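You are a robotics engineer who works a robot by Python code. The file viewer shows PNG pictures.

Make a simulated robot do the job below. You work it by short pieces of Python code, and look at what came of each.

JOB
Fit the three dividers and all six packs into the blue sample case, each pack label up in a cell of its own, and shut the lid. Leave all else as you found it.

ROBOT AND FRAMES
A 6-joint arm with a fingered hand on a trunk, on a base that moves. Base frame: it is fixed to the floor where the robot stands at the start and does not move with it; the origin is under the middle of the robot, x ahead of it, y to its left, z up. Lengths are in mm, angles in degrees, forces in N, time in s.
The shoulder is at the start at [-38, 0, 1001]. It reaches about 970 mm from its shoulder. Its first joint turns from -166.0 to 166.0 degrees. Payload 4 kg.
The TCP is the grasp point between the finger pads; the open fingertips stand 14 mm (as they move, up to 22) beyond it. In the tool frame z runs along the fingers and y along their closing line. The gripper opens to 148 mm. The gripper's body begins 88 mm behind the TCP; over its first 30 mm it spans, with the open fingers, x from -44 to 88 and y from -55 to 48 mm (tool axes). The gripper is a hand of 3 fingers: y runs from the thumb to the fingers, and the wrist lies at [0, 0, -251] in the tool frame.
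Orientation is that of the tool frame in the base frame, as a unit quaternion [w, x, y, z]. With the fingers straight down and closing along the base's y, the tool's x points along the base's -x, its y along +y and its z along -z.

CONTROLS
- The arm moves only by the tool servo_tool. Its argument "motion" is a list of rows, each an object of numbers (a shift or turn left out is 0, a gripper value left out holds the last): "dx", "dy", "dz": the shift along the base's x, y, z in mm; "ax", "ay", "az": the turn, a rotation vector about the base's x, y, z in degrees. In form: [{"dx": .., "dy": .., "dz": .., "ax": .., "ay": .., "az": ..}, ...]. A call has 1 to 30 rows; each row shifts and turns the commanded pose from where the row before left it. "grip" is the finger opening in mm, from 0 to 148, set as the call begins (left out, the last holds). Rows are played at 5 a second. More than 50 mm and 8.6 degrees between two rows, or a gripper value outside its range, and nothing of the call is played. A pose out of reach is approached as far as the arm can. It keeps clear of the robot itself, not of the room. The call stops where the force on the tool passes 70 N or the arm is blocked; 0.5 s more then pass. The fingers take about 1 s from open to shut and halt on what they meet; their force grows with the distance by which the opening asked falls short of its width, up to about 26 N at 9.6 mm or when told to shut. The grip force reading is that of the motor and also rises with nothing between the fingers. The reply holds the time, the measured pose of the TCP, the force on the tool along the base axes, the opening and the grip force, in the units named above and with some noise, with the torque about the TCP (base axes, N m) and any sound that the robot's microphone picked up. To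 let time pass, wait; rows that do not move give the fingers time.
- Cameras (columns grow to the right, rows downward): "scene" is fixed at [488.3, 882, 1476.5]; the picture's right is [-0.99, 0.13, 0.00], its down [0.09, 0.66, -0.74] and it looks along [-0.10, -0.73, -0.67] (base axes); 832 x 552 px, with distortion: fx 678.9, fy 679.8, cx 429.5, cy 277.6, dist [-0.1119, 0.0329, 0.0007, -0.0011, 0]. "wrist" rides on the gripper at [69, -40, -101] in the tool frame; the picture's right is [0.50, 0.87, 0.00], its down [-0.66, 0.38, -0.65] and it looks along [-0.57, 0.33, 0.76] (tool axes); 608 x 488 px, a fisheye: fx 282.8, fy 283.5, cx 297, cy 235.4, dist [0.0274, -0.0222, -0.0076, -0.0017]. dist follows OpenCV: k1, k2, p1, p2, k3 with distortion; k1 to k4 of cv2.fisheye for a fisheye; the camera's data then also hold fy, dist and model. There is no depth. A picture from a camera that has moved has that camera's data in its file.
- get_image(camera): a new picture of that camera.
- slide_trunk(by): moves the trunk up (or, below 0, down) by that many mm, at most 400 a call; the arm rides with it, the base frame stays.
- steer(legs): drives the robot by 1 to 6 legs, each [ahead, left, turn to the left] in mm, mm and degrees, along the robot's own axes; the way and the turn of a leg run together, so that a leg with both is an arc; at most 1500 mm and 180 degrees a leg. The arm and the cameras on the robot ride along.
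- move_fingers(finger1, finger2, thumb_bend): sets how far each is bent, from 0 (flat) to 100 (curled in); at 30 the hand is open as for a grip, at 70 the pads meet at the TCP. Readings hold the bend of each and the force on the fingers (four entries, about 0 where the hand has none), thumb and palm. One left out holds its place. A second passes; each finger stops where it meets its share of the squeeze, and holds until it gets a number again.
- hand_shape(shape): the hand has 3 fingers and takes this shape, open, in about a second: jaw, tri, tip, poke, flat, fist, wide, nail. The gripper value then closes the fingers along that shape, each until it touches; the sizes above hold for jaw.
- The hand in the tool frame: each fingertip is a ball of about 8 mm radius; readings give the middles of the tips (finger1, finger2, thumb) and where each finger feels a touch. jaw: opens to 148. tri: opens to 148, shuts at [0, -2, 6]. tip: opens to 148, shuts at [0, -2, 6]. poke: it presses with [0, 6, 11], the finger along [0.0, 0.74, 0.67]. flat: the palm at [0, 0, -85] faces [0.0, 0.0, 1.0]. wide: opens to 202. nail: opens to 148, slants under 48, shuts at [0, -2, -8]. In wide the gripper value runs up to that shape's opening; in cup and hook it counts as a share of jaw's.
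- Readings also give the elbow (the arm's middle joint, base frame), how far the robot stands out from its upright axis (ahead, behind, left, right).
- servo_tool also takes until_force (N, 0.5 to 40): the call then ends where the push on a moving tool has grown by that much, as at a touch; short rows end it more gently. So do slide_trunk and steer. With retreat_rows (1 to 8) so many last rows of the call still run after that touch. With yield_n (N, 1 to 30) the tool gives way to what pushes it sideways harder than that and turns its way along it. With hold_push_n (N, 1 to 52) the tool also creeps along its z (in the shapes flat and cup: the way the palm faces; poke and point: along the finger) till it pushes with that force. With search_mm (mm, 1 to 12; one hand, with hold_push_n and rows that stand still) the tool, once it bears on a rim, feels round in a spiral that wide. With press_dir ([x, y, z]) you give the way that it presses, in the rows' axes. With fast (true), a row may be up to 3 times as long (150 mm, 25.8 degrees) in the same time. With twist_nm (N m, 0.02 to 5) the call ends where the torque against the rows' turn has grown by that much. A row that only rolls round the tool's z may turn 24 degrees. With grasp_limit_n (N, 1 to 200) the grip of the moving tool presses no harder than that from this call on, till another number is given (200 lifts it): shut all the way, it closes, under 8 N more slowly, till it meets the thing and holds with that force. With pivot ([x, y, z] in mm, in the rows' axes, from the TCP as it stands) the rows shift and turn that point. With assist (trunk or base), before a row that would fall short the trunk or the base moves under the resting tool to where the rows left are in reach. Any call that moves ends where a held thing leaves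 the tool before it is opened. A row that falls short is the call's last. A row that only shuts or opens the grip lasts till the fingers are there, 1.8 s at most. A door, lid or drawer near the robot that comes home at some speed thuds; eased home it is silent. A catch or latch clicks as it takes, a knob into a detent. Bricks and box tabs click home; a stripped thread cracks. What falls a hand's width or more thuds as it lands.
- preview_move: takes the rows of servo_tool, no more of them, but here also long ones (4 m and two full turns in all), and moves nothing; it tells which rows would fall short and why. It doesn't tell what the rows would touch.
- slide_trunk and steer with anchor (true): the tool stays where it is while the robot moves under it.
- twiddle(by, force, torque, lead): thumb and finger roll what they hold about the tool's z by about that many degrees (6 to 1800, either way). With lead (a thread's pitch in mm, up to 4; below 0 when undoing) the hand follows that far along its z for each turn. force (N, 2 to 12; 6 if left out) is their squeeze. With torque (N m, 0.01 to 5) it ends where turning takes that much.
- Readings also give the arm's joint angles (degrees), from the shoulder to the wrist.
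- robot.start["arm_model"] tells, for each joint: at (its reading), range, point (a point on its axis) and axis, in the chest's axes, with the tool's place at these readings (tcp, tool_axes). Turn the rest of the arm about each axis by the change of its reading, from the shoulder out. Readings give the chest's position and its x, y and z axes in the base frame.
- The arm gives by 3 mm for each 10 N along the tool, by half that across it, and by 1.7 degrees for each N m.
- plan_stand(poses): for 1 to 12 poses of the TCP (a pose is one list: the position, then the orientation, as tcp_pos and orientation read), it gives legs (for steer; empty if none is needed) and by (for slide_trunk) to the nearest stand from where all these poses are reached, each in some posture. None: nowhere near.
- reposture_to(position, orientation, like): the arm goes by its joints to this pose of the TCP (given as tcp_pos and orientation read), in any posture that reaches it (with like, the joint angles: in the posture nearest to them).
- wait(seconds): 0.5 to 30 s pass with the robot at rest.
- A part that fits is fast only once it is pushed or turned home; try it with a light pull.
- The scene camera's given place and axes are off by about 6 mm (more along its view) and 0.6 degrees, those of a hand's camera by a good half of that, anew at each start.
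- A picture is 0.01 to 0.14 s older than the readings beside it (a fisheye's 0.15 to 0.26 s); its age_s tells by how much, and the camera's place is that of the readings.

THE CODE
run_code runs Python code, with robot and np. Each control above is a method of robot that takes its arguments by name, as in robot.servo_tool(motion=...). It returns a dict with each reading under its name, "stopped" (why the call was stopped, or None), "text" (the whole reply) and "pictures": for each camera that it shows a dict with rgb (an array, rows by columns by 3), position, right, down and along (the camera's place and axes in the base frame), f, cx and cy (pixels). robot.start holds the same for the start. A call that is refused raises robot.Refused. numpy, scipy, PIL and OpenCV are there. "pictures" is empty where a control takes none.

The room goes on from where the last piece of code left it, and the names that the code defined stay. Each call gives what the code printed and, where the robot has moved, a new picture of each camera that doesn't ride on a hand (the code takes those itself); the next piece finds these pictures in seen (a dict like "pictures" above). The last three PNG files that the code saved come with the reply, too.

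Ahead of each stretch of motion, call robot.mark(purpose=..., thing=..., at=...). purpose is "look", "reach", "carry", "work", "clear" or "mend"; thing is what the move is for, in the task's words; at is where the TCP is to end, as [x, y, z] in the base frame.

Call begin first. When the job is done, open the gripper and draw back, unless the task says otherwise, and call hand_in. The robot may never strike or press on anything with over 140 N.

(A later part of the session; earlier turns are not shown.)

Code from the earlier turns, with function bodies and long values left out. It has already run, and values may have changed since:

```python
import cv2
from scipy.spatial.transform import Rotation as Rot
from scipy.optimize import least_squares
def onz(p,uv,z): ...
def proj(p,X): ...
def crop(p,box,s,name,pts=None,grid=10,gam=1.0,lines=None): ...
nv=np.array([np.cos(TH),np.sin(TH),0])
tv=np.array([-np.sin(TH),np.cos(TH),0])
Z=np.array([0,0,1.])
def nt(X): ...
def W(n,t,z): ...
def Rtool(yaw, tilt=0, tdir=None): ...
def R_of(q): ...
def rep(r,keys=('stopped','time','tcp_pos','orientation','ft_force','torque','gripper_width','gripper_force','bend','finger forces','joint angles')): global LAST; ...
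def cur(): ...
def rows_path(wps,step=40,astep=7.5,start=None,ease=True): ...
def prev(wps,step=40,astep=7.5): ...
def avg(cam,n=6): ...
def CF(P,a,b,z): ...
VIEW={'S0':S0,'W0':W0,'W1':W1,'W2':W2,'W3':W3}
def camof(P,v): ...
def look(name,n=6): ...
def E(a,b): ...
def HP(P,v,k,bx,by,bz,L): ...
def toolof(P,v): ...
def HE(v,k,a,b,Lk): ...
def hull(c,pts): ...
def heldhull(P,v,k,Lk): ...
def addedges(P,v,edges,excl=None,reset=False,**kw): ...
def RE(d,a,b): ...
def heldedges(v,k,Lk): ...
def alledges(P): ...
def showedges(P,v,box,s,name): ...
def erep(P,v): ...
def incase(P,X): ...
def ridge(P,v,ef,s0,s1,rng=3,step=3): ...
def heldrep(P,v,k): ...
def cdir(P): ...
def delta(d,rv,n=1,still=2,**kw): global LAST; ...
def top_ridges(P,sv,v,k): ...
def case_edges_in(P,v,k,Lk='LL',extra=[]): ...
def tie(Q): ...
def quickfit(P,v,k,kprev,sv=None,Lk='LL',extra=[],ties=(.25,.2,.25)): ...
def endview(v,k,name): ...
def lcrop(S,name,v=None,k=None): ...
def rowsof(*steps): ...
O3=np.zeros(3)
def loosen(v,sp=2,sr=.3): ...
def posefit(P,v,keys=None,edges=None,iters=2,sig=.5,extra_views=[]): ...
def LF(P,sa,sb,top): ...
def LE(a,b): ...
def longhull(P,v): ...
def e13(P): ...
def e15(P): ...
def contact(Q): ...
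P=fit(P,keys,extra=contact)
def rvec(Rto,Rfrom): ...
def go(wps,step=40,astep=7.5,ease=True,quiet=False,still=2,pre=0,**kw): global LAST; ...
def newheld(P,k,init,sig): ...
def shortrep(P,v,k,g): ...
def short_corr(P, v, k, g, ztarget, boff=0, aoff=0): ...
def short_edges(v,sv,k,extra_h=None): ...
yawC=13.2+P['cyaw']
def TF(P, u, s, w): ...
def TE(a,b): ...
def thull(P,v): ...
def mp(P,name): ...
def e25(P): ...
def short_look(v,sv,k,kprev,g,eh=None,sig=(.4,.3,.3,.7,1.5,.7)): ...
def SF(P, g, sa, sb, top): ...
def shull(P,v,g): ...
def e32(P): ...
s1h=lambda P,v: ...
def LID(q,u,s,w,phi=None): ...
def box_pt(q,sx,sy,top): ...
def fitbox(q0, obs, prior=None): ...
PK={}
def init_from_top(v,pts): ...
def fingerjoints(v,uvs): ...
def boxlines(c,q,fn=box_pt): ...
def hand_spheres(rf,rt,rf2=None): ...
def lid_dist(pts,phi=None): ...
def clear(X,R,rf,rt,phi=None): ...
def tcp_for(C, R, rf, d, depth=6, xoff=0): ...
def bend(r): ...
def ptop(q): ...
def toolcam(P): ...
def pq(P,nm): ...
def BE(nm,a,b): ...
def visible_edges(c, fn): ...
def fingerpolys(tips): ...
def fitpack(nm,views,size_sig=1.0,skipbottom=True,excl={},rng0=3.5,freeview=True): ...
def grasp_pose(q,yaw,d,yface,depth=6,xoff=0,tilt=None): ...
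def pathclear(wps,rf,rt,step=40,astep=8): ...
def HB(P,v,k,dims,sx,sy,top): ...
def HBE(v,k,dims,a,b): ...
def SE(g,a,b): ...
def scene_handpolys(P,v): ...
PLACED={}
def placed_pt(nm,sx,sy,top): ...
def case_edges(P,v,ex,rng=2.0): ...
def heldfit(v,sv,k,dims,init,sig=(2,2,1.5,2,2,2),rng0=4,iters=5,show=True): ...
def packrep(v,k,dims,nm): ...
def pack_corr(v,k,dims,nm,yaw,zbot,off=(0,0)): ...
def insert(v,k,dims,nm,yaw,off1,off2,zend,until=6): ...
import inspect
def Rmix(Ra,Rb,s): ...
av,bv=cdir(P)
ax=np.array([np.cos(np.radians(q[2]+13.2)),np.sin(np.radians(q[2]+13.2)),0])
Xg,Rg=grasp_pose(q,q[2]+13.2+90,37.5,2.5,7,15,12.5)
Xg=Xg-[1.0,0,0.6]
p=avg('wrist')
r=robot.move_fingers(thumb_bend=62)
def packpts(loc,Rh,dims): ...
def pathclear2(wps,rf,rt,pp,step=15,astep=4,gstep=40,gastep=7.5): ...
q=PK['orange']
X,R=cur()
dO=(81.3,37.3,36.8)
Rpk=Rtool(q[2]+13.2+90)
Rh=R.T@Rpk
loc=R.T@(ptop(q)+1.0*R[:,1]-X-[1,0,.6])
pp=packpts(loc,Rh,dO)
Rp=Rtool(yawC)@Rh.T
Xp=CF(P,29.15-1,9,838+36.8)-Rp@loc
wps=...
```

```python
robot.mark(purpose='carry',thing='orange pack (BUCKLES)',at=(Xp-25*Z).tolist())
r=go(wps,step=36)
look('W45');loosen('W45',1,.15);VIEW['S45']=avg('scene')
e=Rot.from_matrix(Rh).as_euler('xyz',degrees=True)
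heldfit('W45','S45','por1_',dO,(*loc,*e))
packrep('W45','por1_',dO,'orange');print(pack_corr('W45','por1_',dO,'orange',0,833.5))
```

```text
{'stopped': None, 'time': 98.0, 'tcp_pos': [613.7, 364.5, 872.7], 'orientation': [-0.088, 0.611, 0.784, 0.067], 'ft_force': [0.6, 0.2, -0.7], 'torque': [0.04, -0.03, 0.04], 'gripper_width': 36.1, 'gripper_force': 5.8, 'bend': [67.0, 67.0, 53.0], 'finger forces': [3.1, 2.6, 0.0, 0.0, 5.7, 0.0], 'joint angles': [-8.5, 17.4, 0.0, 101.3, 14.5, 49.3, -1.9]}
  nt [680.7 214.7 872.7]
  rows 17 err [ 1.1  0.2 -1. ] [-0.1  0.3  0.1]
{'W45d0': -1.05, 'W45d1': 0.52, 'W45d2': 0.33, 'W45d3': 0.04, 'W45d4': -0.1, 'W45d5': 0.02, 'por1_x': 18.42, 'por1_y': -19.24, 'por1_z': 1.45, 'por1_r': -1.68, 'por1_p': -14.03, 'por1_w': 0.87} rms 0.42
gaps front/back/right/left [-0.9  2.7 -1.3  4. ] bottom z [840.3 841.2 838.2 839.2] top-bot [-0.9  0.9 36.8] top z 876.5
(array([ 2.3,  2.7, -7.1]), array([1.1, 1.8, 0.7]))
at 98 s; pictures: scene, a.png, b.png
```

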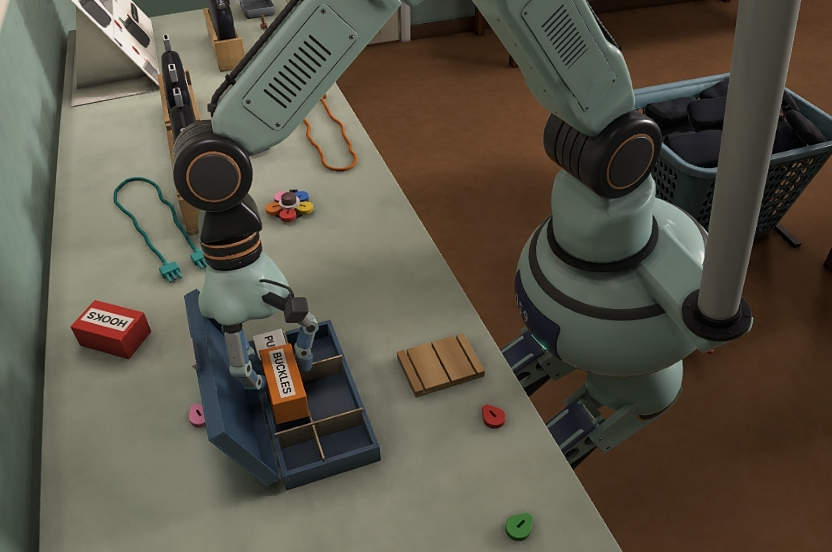

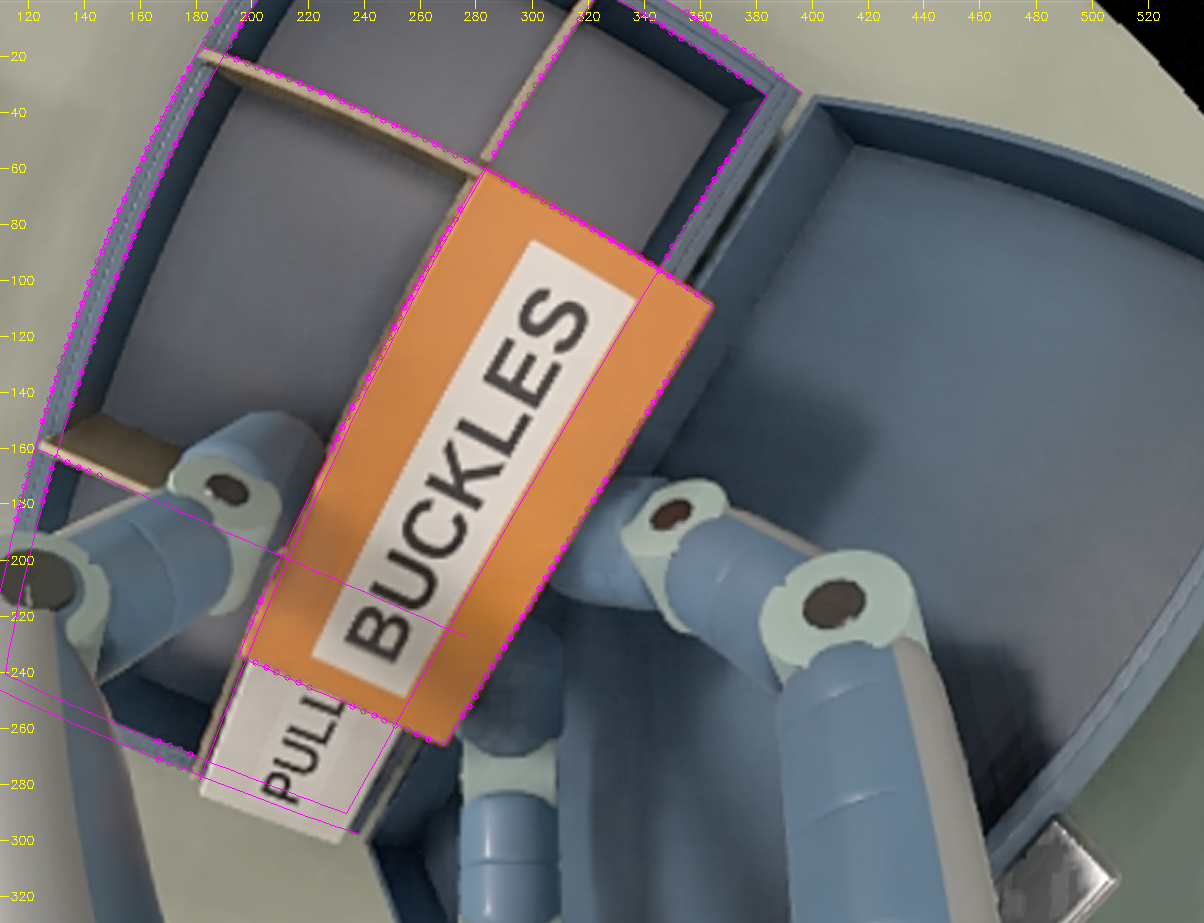

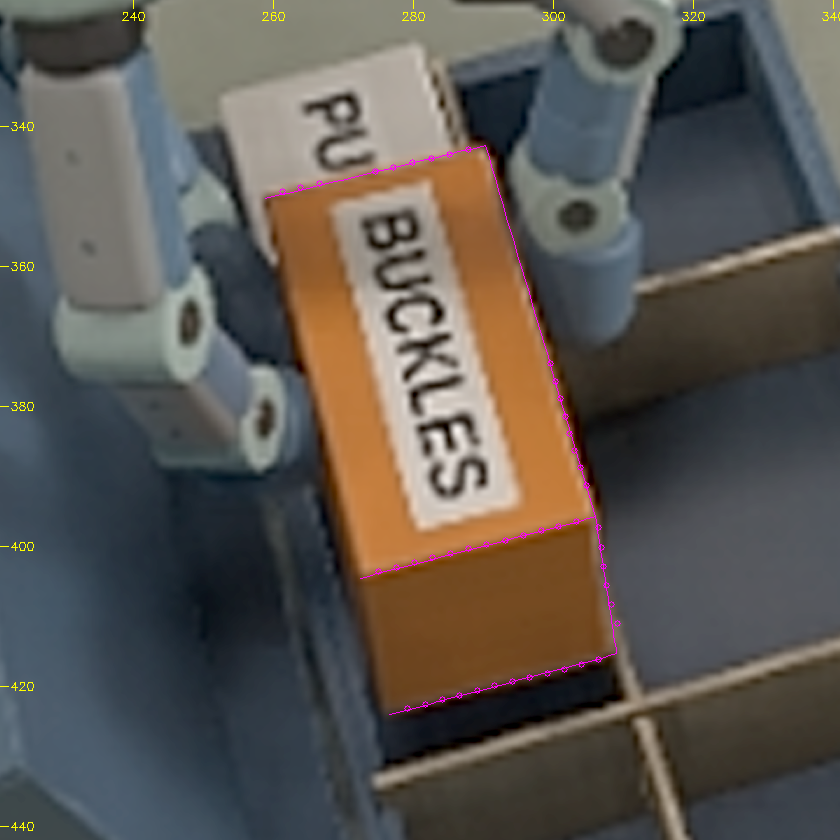

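```python
d1,rv=pack_corr('W45','por1_',dO,'orange',0,833.0,(1.8,0))
r=robot.servo_tool(motion=rowsof((d1,rv,2))+[{'dz':0}]*2,until_force=5);rep(r)
look('W46');loosen('W46',1,.15);VIEW['S46']=avg('scene')
def hinit(k): return [P[k+a] for a in 'xyzrpw']
heldfit('W46','S46','por2_',dO,hinit('por1_'),sig=(1,1,1,1,1,1))
packrep('W46','por2_',dO,'orange');print(pack_corr('W46','por2_',dO,'orange',0,833))
```

```text
{'stopped': None, 'time': 99.0, 'tcp_pos': [616.6, 367.3, 865.5], 'orientation': [-0.104, 0.607, 0.785, 0.066], 'ft_force': [0.1, 0.0, -1.2], 'torque': [0.01, -0.02, 0.02], 'gripper_width': 36.1, 'gripper_force': 5.6, 'bend': [67.0, 67.0, 53.0], 'finger forces': [3.1, 2.6, 0.1, 0.0, 5.7, 0.0], 'joint angles': [-7.8, 19.5, 0.0, 99.6, 16.5, 50.6, -4.1]}
  nt [684.2 216.8 865.5]
{'W46d0': -0.11, 'W46d1': 0.84, 'W46d2': -0.56, 'W46d3': 0.14, 'W46d4': 0.13, 'W46d5': -0.09, 'por2_x': 18.34, 'por2_y': -19.24, 'por2_z': 1.23, 'por2_r': -1.77, 'por2_p': -13.21, 'por2_w': 0.75} rms 0.68
gaps front/back/right/left [ 3.5 -0.9  4.7 -1.7] bottom z [832.  832.1 833.5 833.6] top-bot [-0.1 -0.7 36.8] top z 869.6
(array([-1.4, -3. ,  0.5]), array([-1.1, -0. , -0.2]))
at 99 s; pictures: scene, a.png, b.png
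```

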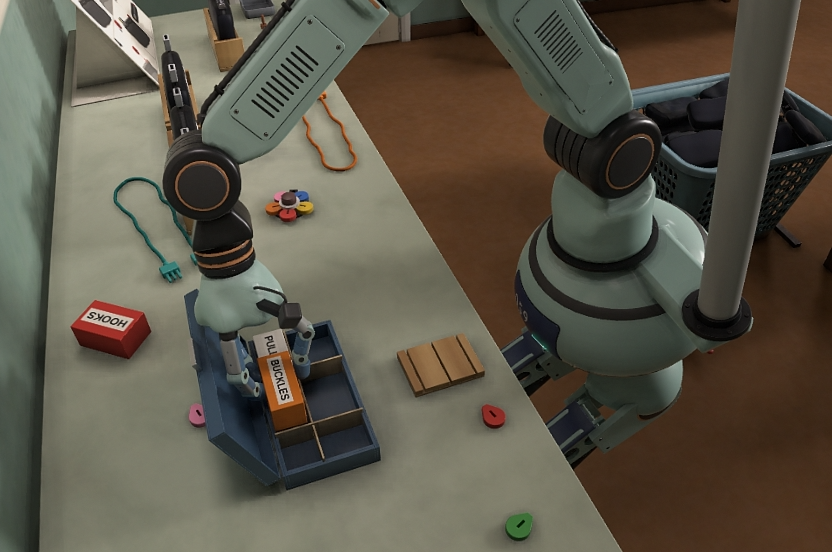

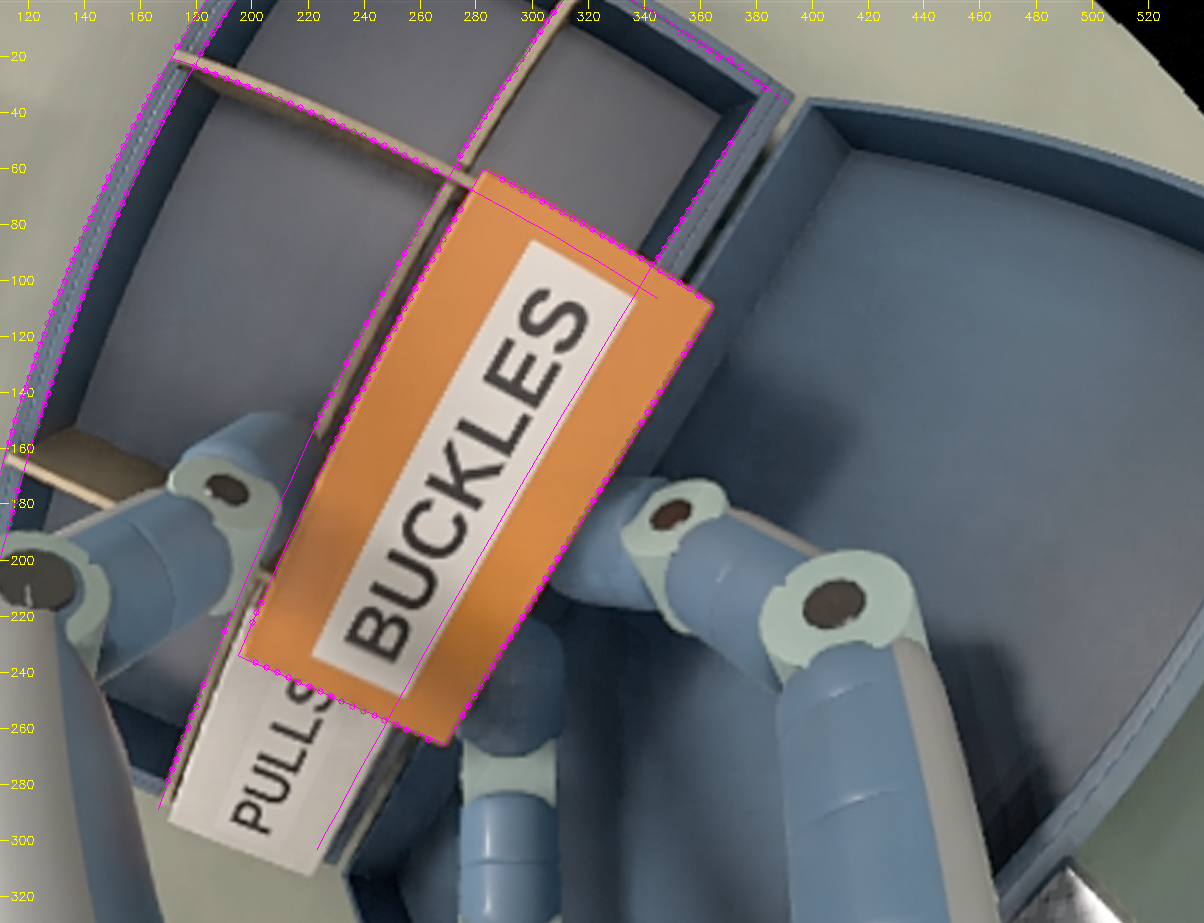

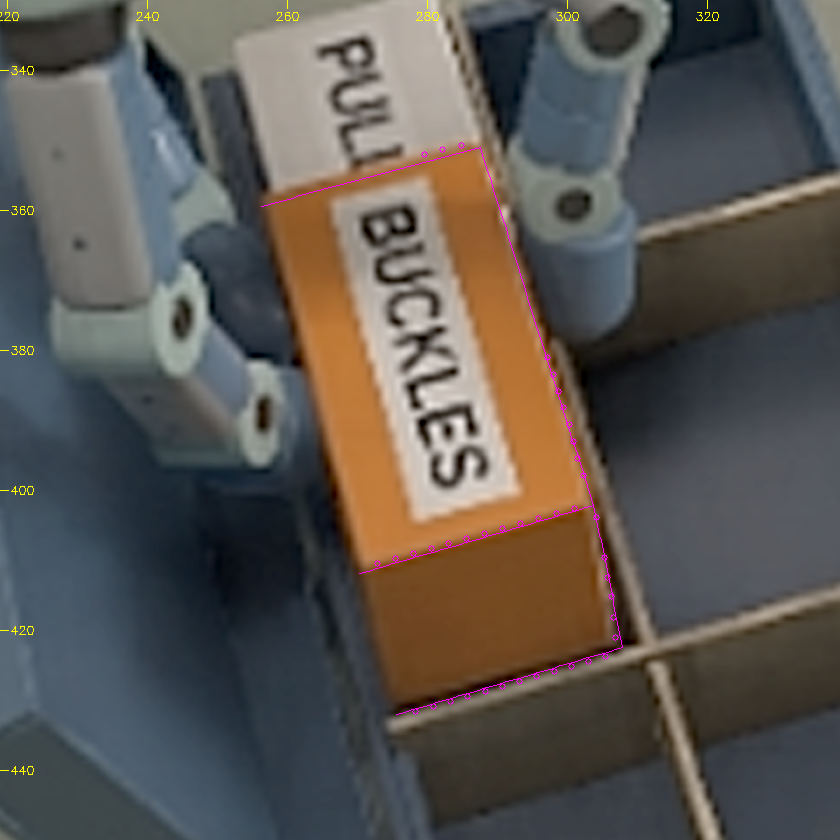

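```python
for i in range(6): P[f'W46d{i}']=P[f'W45d{i}']
heldfit('W46','S46','por2_',dO,hinit('por1_'),sig=(.3,.3,.3,.4,.4,.4))
packrep('W46','por2_',dO,'orange');print(pack_corr('W46','por2_',dO,'orange',0,833))
crop(VIEW['W46'],(230,0,420,130),6,'c.png')
```

```text
{'W46d0': -3.65, 'W46d1': 2.65, 'W46d2': 1.67, 'W46d3': 0.45, 'W46d4': 0.29, 'W46d5': 1.05, 'por2_x': 18.46, 'por2_y': -19.16, 'por2_z': 1.83, 'por2_r': -2.28, 'por2_p': -14.76, 'por2_w': 0.97} rms 1.05
gaps front/back/right/left [ 2.2 -0.7  1.2  1.3] bottom z [830.1 830.8 830.4 831.1] top-bot [-0.7 -0.1 36.8] top z 867.4
(array([-0.7,  0.3,  2.1]), array([-0.4,  1. ,  0.9]))
at 99 s; pictures: a.png, b.png, c.png
```

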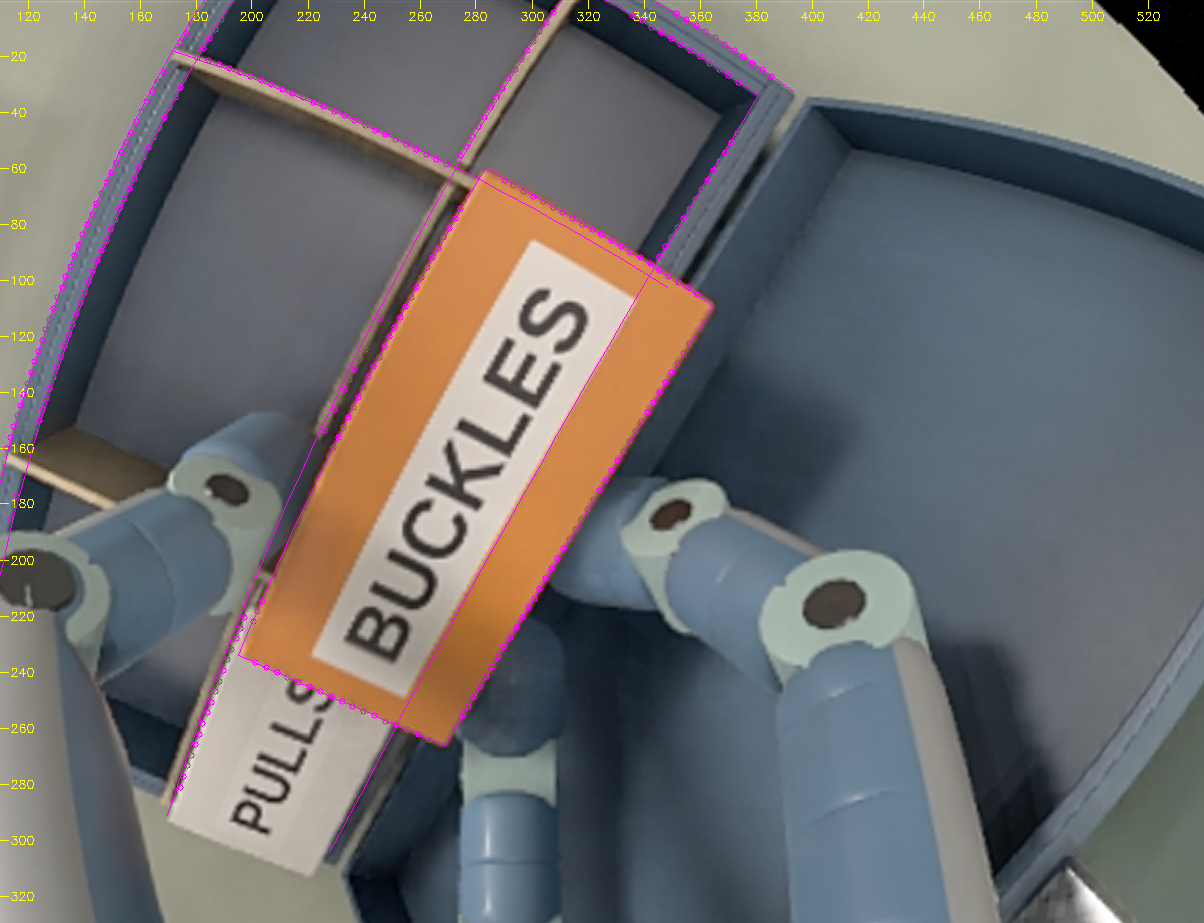

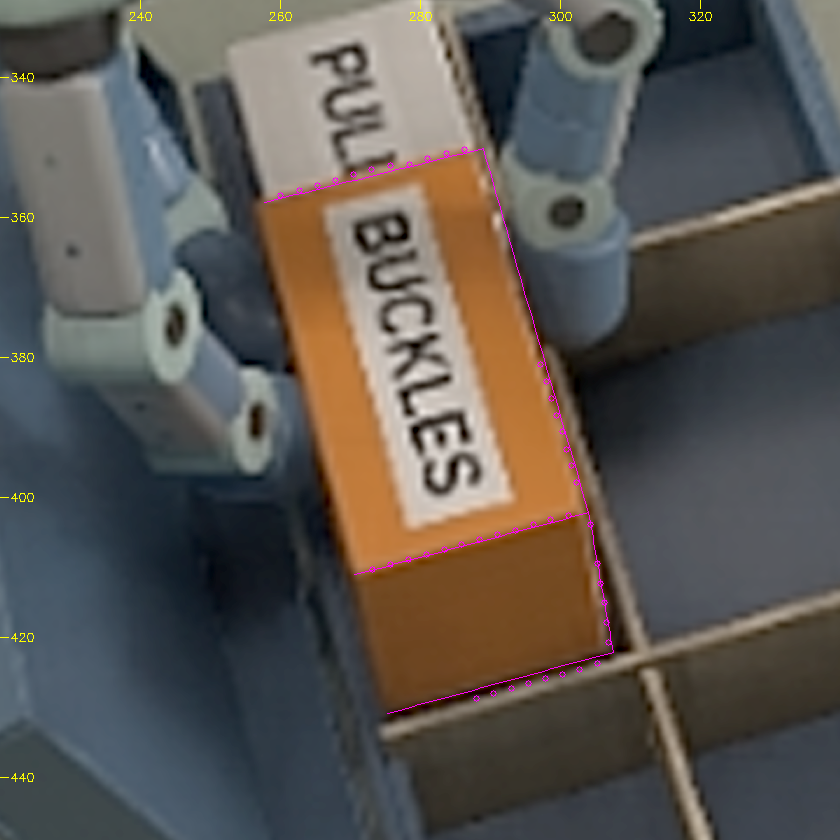

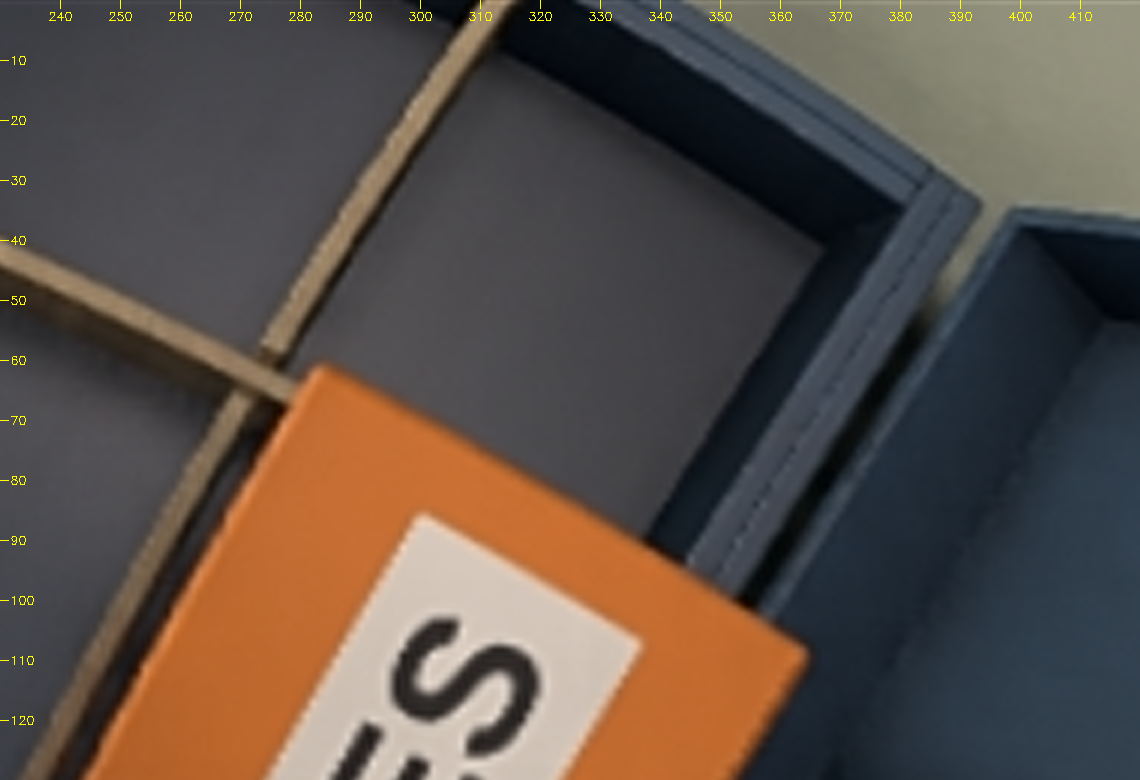

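```python
def trackpose(v0,v1,pts,win=15):
    c0=camof(P,v0)
    for i in range(6): P[f'{v1}d{i}']=P[f'{v0}d{i}']
    u0=proj(c0,np.array(pts)).astype(np.float32);u1=proj(camof(P,v1),np.array(pts)).astype(np.float32)
    g=lambda v:cv2.cvtColor(np.clip(VIEW[v]['rgb'],0,255).astype(np.uint8),cv2.COLOR_RGB2GRAY)
    u,st,er=cv2.calcOpticalFlowPyrLK(g(v0),g(v1),u0.reshape(-1,1,2),u1.reshape(-1,1,2).copy(),winSize=(win,win),maxLevel=0,flags=cv2.OPTFLOW_USE_INITIAL_FLOW,criteria=(3,50,.001))
    u=u.reshape(-1,2);ok=st.ravel()>0
    keys=[f'{v1}d{i}' for i in range(6)];x0=np.array([P[k] for k in keys])
    def res(x):
        Q=dict(P);Q.update(zip(keys,x));return np.r_[((proj(camof(Q,v1),np.array(pts))-u)[ok]/.35).ravel(),(x-x0)/[.8,.8,.8,.12,.12,.12]]
    r=least_squares(res,x0,loss='soft_l1');P.update(zip(keys,r.x))
    print(np.c_[u0,u-u1,proj(camof(P,v1),np.array(pts))-u,ok].round(1));print(r.x.round(2))
zt_=830.3
pts=[mp(P,'ot_BL'),mp(P,'it_BL'),CF(P,P['ga'],P['gb2'],zt_),CF(P,-53,P['gb2'],zt_),CF(P,-53,P['gb1'],zt_),CF(P,49.2,99.6,800.2),placed_pt('white',-1,-1,1),placed_pt('white',1,-1,1)]
trackpose('W45','W46',pts)
packrep('W46','por1_',dO,'orange');print(pack_corr('W46','por1_',dO,'orange',0,833))
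cs=camof(P,'S46')
L=[proj(cs,np.array([HB(P,'W46','por1_',dO,*a),HB(P,'W46','por1_',dO,*b)])) for a,b,inn in visible_edges(cs,lambda *q:HB(P,'W46','por1_',dO,*q))]
L+=[proj(cs,np.array([CF(P,-53,b,zt_),CF(P,53,b,zt_)])) for b in (51.2,53.2)]
crop(VIEW['S46'],(245,340,325,445),10,'b.png',lines=L)
crop(VIEW['S46'],(245,340,325,445),10,'c.png')
```

```text
[[395.9  32.7  -0.4  -2.   -0.1  -0.2   1. ]
 [383.9  34.   -0.5  -2.3  -0.    0.1   1. ]
 [280.9  61.1  -0.3  -2.7   0.1   0.1   1. ]
 [179.5  17.7   0.6  -2.   -0.3  -0.1   1. ]
 [121.9 158.1  -0.   -2.3   0.   -0.3   1. ]
 [369.8  39.1  -0.7  -2.4   0.3   0.4   1. ]
 [181.9 281.7  -0.5  -2.4   0.2   0.1   1. ]
 [231.5 300.1  -0.3  -2.2  -0.   -0.    1. ]]
[-0.9  1.9  0.4 -0.  -0.1  0. ]
gaps front/back/right/left [ 3.2 -0.6  2.1  0.9] bottom z [832.2 832.2 832.3 832.3] top-bot [-0.  -0.  36.8] top z 869.0
(array([-1.6, -0.9,  0.8]), array([-0.1,  0. ,  0.2]))
at 99 s; pictures: b.png, c.png
```

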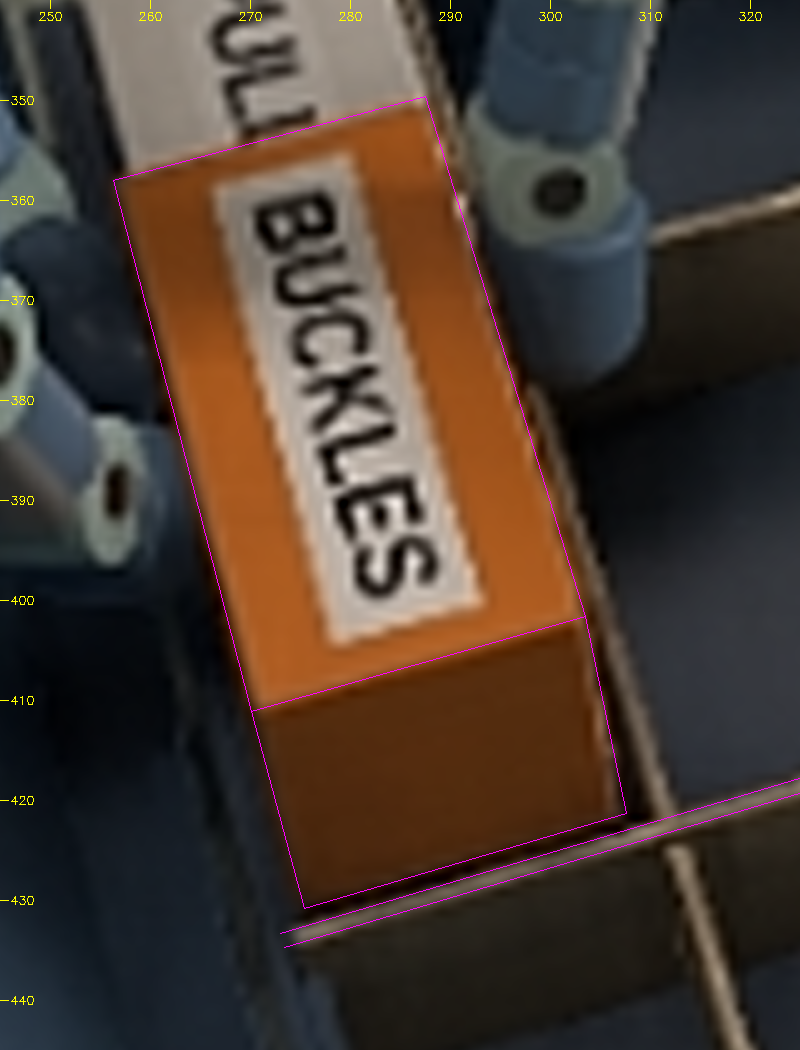

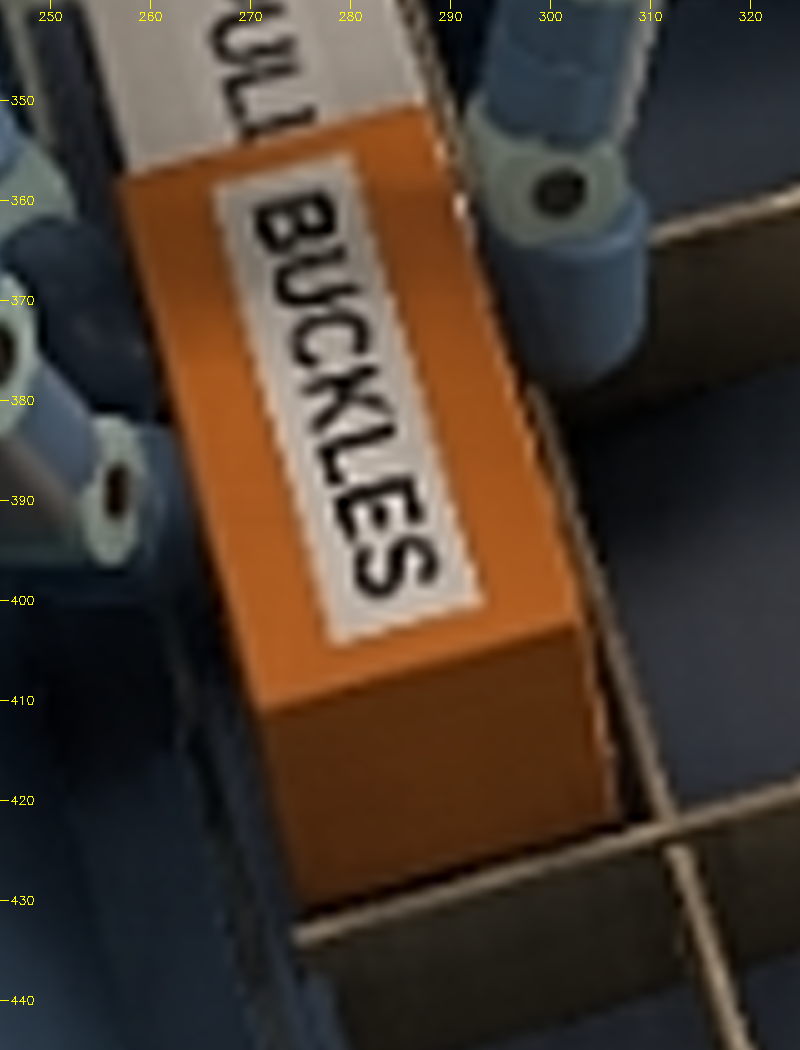

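```python
rows=rowsof((-0.5*bv-0.6*av-5*Z,O3,1),(-1.6*av-1.5*Z,O3,1),(-9.5*Z,O3,2))+[{'dz':0}]*2
r=robot.servo_tool(motion=rows,until_force=4);rep(r);print(r.get('touch'))
look('W47');loosen('W47',1,.15);VIEW['S47']=avg('scene')
def showheld(v,sv,k,dims,box=None):
    cs=camof(P,'S0');fn=lambda *q:HB(P,v,k,dims,*q)
    L=[proj(cs,np.array([fn(*a),fn(*b)])) for a,b,inn in visible_edges(cs,fn)]
    u=proj(cs,fn(0,0,1));crop(VIEW[sv],(int(u[0])-60,int(u[1])-55,int(u[0])+60,int(u[1])+70),7,'b.png',lines=L)
    crop(VIEW[v],(110,0,540,330),2.6,'a.png',grid=20)
trackpose('W46','W47',pts[:5]);packrep('W47','por1_',dO,'orange');showheld('W47','S47','por1_',dO)
```

```text
{'stopped': None, 'time': 100.4, 'tcp_pos': [615.0, 365.9, 848.8], 'orientation': [-0.104, 0.608, 0.785, 0.066], 'ft_force': [0.3, 0.5, -0.2], 'torque': [-0.02, 0.01, -0.02], 'gripper_width': 36.1, 'gripper_force': 5.5, 'bend': [67.0, 67.0, 53.0], 'finger forces': [3.1, 2.6, 0.1, 0.0, 5.7, 0.0], 'joint angles': [-7.6, 20.7, 0.0, 100.8, 17.1, 48.3, -5.2]}
  nt [682.3 215.8 848.8]
[[12.4, -0.2, 6.2], [-13.3, 0.0, 6.4], [-0.1, -37.1, 6.4]]
[[393.6  33.4   0.7   2.4  -0.2  -0.1   1. ]
 [381.1  34.7   0.5   2.1  -0.1   0.2   1. ]
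 [273.   62.4  -0.5   3.    0.6  -0.    1. ]
 [170.1  18.5  -0.2   2.6  -0.2  -0.1   1. ]
 [110.6 162.4   0.3   3.1  -0.1  -0.1   1. ]]
[-0.9  0.5  0.1  0.  -0.2  0. ]
gaps front/back/right/left [0.7 1.8 0.2 2.7] bottom z [815.2 815.2 815.3 815.4] top-bot [-0.1 -0.1 36.8] top z 852.1
at 101 s; pictures: scene, b.png, a.png
```

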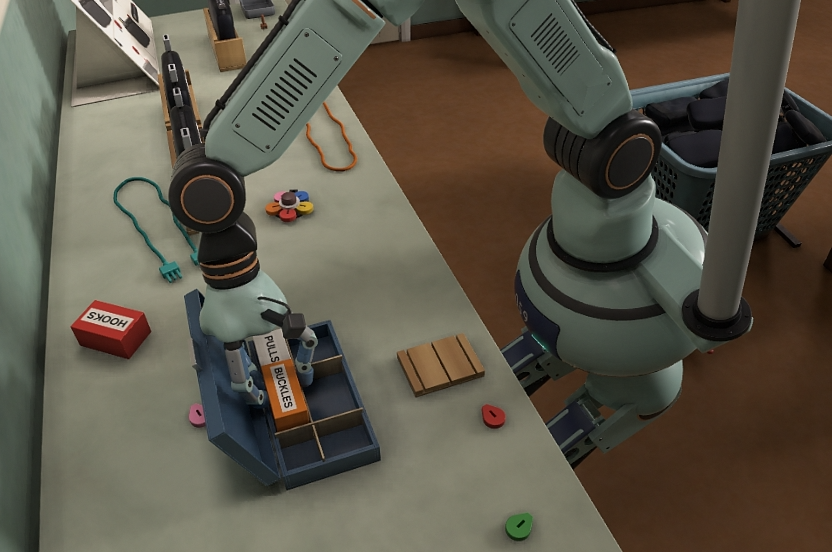

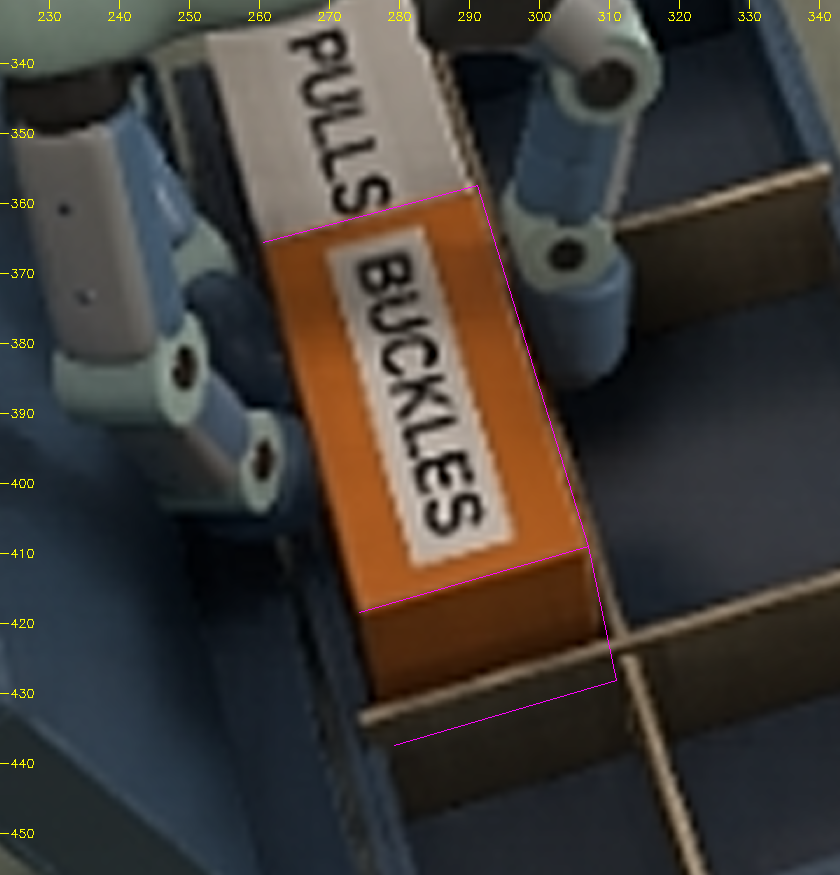

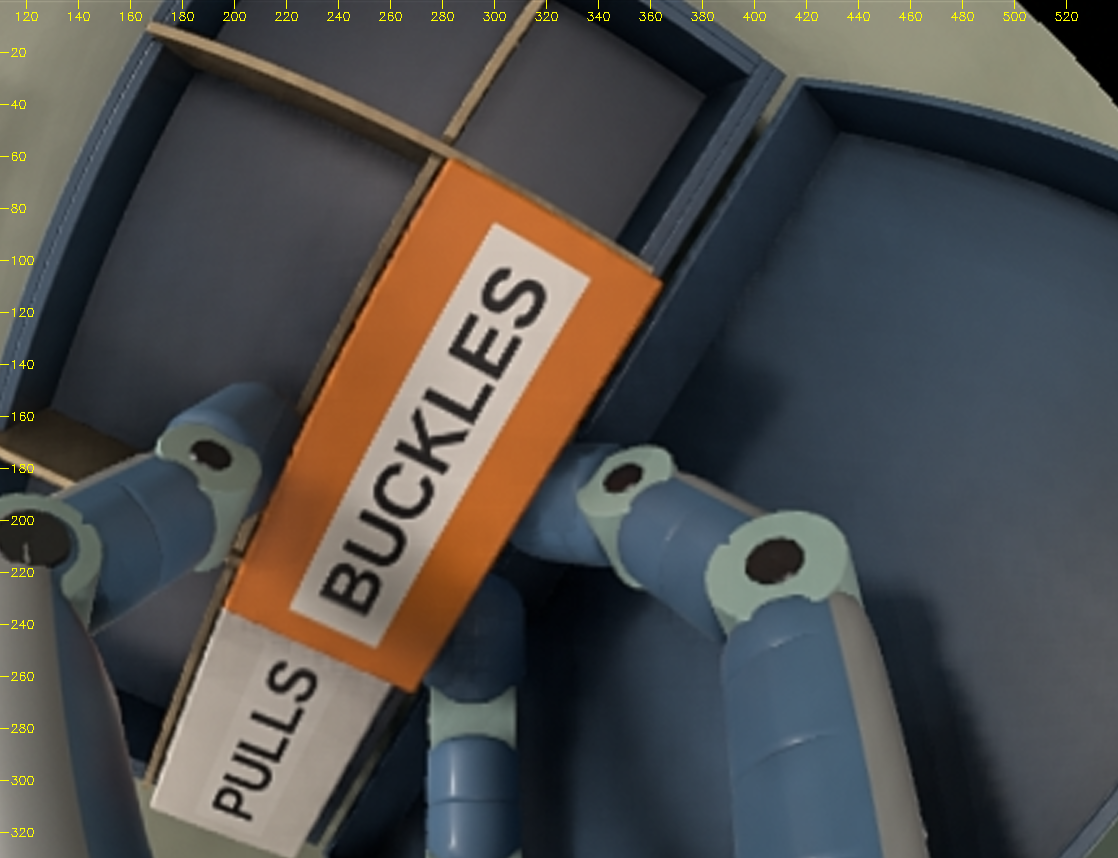

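```python
X,R=cur();print(clear(X,R,20,75))
robot.mark(purpose='clear',thing='orange pack (BUCKLES)',at=(X+[0,0,45]).tolist())
r=robot.move_fingers(finger1=63.5,finger2=63.5,thumb_bend=38);rep(r);print(r.get('touch'),r['fingertips'])
p=avg('wrist');crop(p,(110,0,540,330),2.6,'a.png',grid=20)
```

```text
(-1.4, [-7.0, 41.0, -97.0])
{'stopped': None, 'time': 101.8, 'tcp_pos': [615.6, 365.5, 849.0], 'orientation': [-0.104, 0.608, 0.785, 0.066], 'ft_force': [0.1, -0.3, 1.1], 'torque': [0.0, -0.02, -0.02], 'gripper_width': 68.1, 'gripper_force': 0.6, 'bend': [63.0, 64.0, 39.0], 'finger forces': [0.0, 1.3, 0.0, 0.0, 0.1, 0.0], 'joint angles': [-7.6, 20.7, 0.0, 100.8, 17.1, 48.4, -5.2]}
  nt [682.8 215.3 849. ]
[None, [-14.9, 11.3, 14.8], None] [[18.0, 10.1, 4.8], [-17.0, 9.1, 5.7], [0.0, -71.2, 6.4]]
at 102 s; pictures: scene, a.png
```

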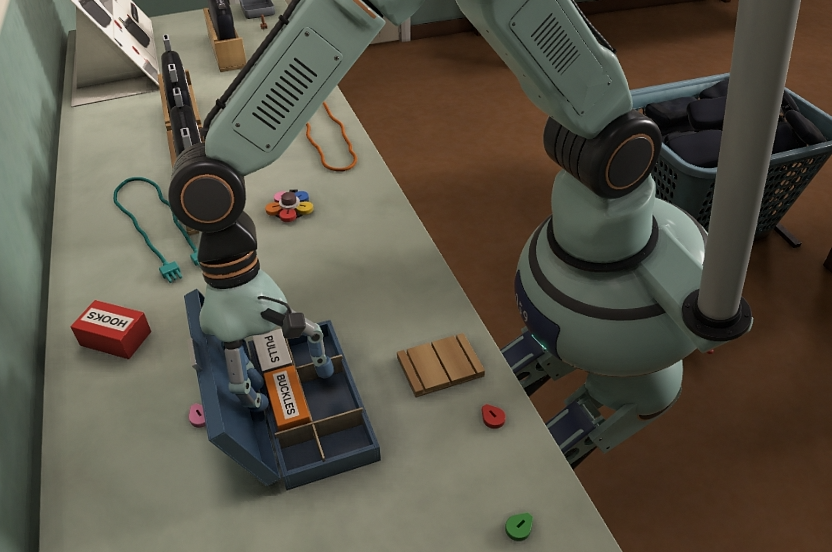

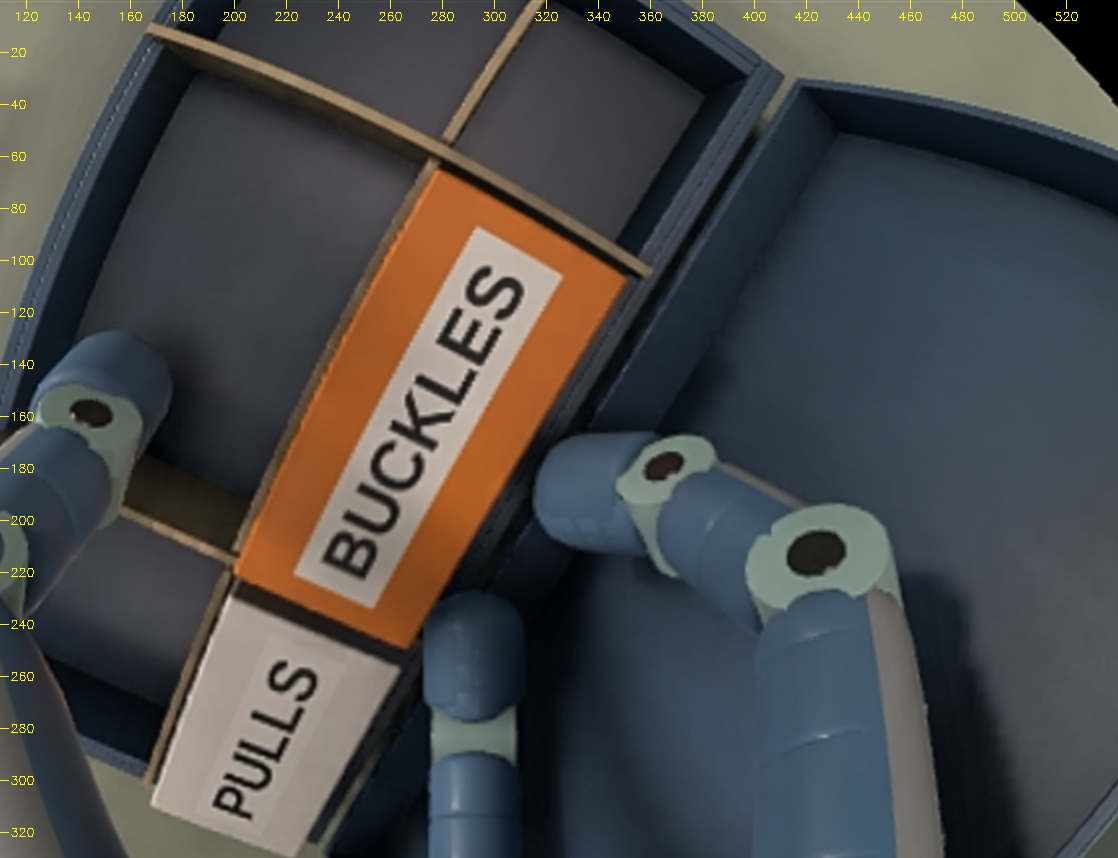

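```python
PLACED['orange']=(29.15,9,37.3,81.3,36.8)
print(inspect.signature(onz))
c=camof(P,'W43')
for uv in [(150,300),(250,319),(389,335),(20,259)]: print(nt(onz(c,np.array(uv,float),795.4)))
cs=camof(P,'S0')
for uv in [(49,280),(44,400),(40,520)]: print(nt(onz(cs,np.array(uv,float),795.4)))
q=PK['red'];yawR=13.2+q[2]+90
for xo,tl in ((0,0),(-8,0),(-8,-6),(-10,-8),(-10,8)):
    Xg,Rg=grasp_pose(q,yawR,53,2.5,6,xo,tl)
    S=hand_spheres(21,75);Wp=Xg+4*Rg[:,1]+S[:,:3]@Rg.T
    print(xo,tl,nt(Xg),Rg[:,2].round(2),'max n',(Wp@nv+S[:,3]).max().round(1),clear(Xg,Rg,21,75))
```

```text
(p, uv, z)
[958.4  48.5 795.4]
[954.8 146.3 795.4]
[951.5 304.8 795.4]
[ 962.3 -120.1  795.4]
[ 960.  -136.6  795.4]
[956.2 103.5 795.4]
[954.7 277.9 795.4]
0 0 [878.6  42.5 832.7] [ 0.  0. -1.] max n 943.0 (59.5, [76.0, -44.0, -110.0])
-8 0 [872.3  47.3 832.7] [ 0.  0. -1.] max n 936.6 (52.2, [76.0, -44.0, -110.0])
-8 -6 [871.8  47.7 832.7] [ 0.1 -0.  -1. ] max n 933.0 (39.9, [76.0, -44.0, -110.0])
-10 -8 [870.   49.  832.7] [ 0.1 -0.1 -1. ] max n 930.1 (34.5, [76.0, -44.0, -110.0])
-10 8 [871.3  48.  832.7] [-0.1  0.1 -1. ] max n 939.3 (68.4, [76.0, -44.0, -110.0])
at 102 s; pictures: none, as the robot has not moved
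```

```python
X,R=cur();Xg,Rg=grasp_pose(q,yawR,53,2.5,5.5,-6,0)
Xh=Xg+4*Rg[:,1]+42*Z-6*nv
wps=[(X+30*Z-9*av,R),(W(660,130,925),Rmix(R,Rg,.25)),(W(740,25,935),Rmix(R,Rg,.6)),(Xh+22*Z-12*nv-3*tv,Rmix(R,Rg,.97)),(Xh,Rg)]
m,o=pathclear(wps,21,75,step=15,astep=4);print(m,o)
prev(wps)
```

```text
6.6 [6.6, 18.8, 20.2, 19.4, 19.3, 21.4, 25.0, 30.5, 35.4, 39.3, 41.8, 44.5, 40.6, 37.4, 37.3, 40.8, 45.6, 50.1, 53.1, 54.2, 54.9, 57.2, 61.3, 66.9, 73.2, 79.6, 83.3, 75.0, 70.6]
every row is in reach
fingertips at the last pose, as now bent (base frame): [[823.0, 263.0, 870.0], [855.0, 248.0, 869.0], [807.0, 182.0, 869.0]]
at 102 s; pictures: scene
```

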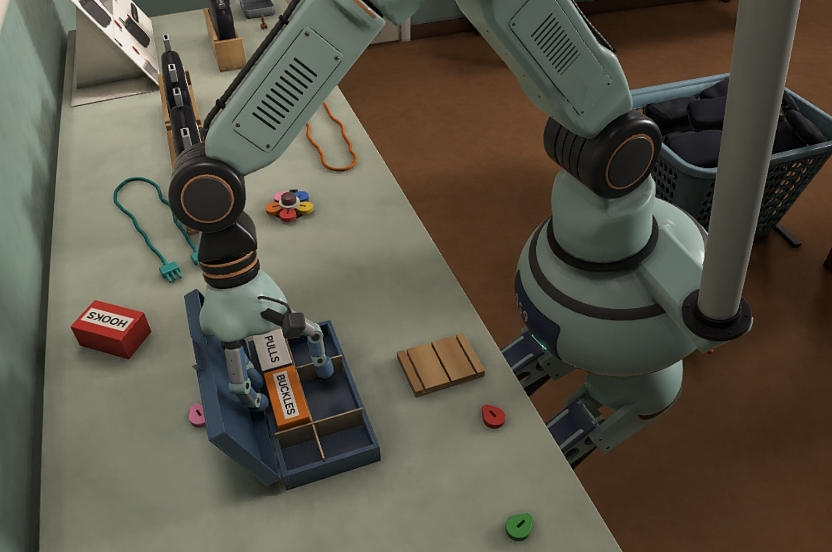

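```python
robot.mark(purpose='reach',thing='red pack (HOOKS)',at=Xg.tolist())
r=go(wps,step=38)
look('W48');loosen('W48',1,.15);VIEW['S48']=avg('scene')
q=fitpack('red',['W48','SA']);print(toolof(P,'W48')[0]-cur()[0])
crop(VIEW['W48'],(0,0,608,488),1.8,'a.png',grid=50,lines=boxlines(camof(P,'W48'),PK['red']))
```

```text
{'stopped': None, 'time': 104.7, 'tcp_pos': [835.0, 247.0, 876.6], 'orientation': [-0.003, 0.206, 0.979, 0.0], 'ft_force': [-0.4, -0.6, 0.6], 'torque': [-0.01, 0.03, 0.04], 'gripper_width': 67.5, 'gripper_force': 0.0, 'bend': [63.0, 63.0, 39.0], 'finger forces': [0.0, 0.0, 0.0, 0.0, 0.0, 0.1], 'joint angles': [3.6, 48.2, 0.0, 41.9, 0.9, 78.9, -56.5]}
  nt [869.3  49.8 876.6]
  rows 14 err [-1.   0.3  1.4] [0.1 0.3 0.1]
red [864.2  23.8 -37.3  81.2  52.8  37.5] rms 0.58 [-0.7  0.6  0.   0.1 -0.1  0. ]
[ 0.7  1.1 -1. ]
at 105 s; pictures: scene, a.png
```

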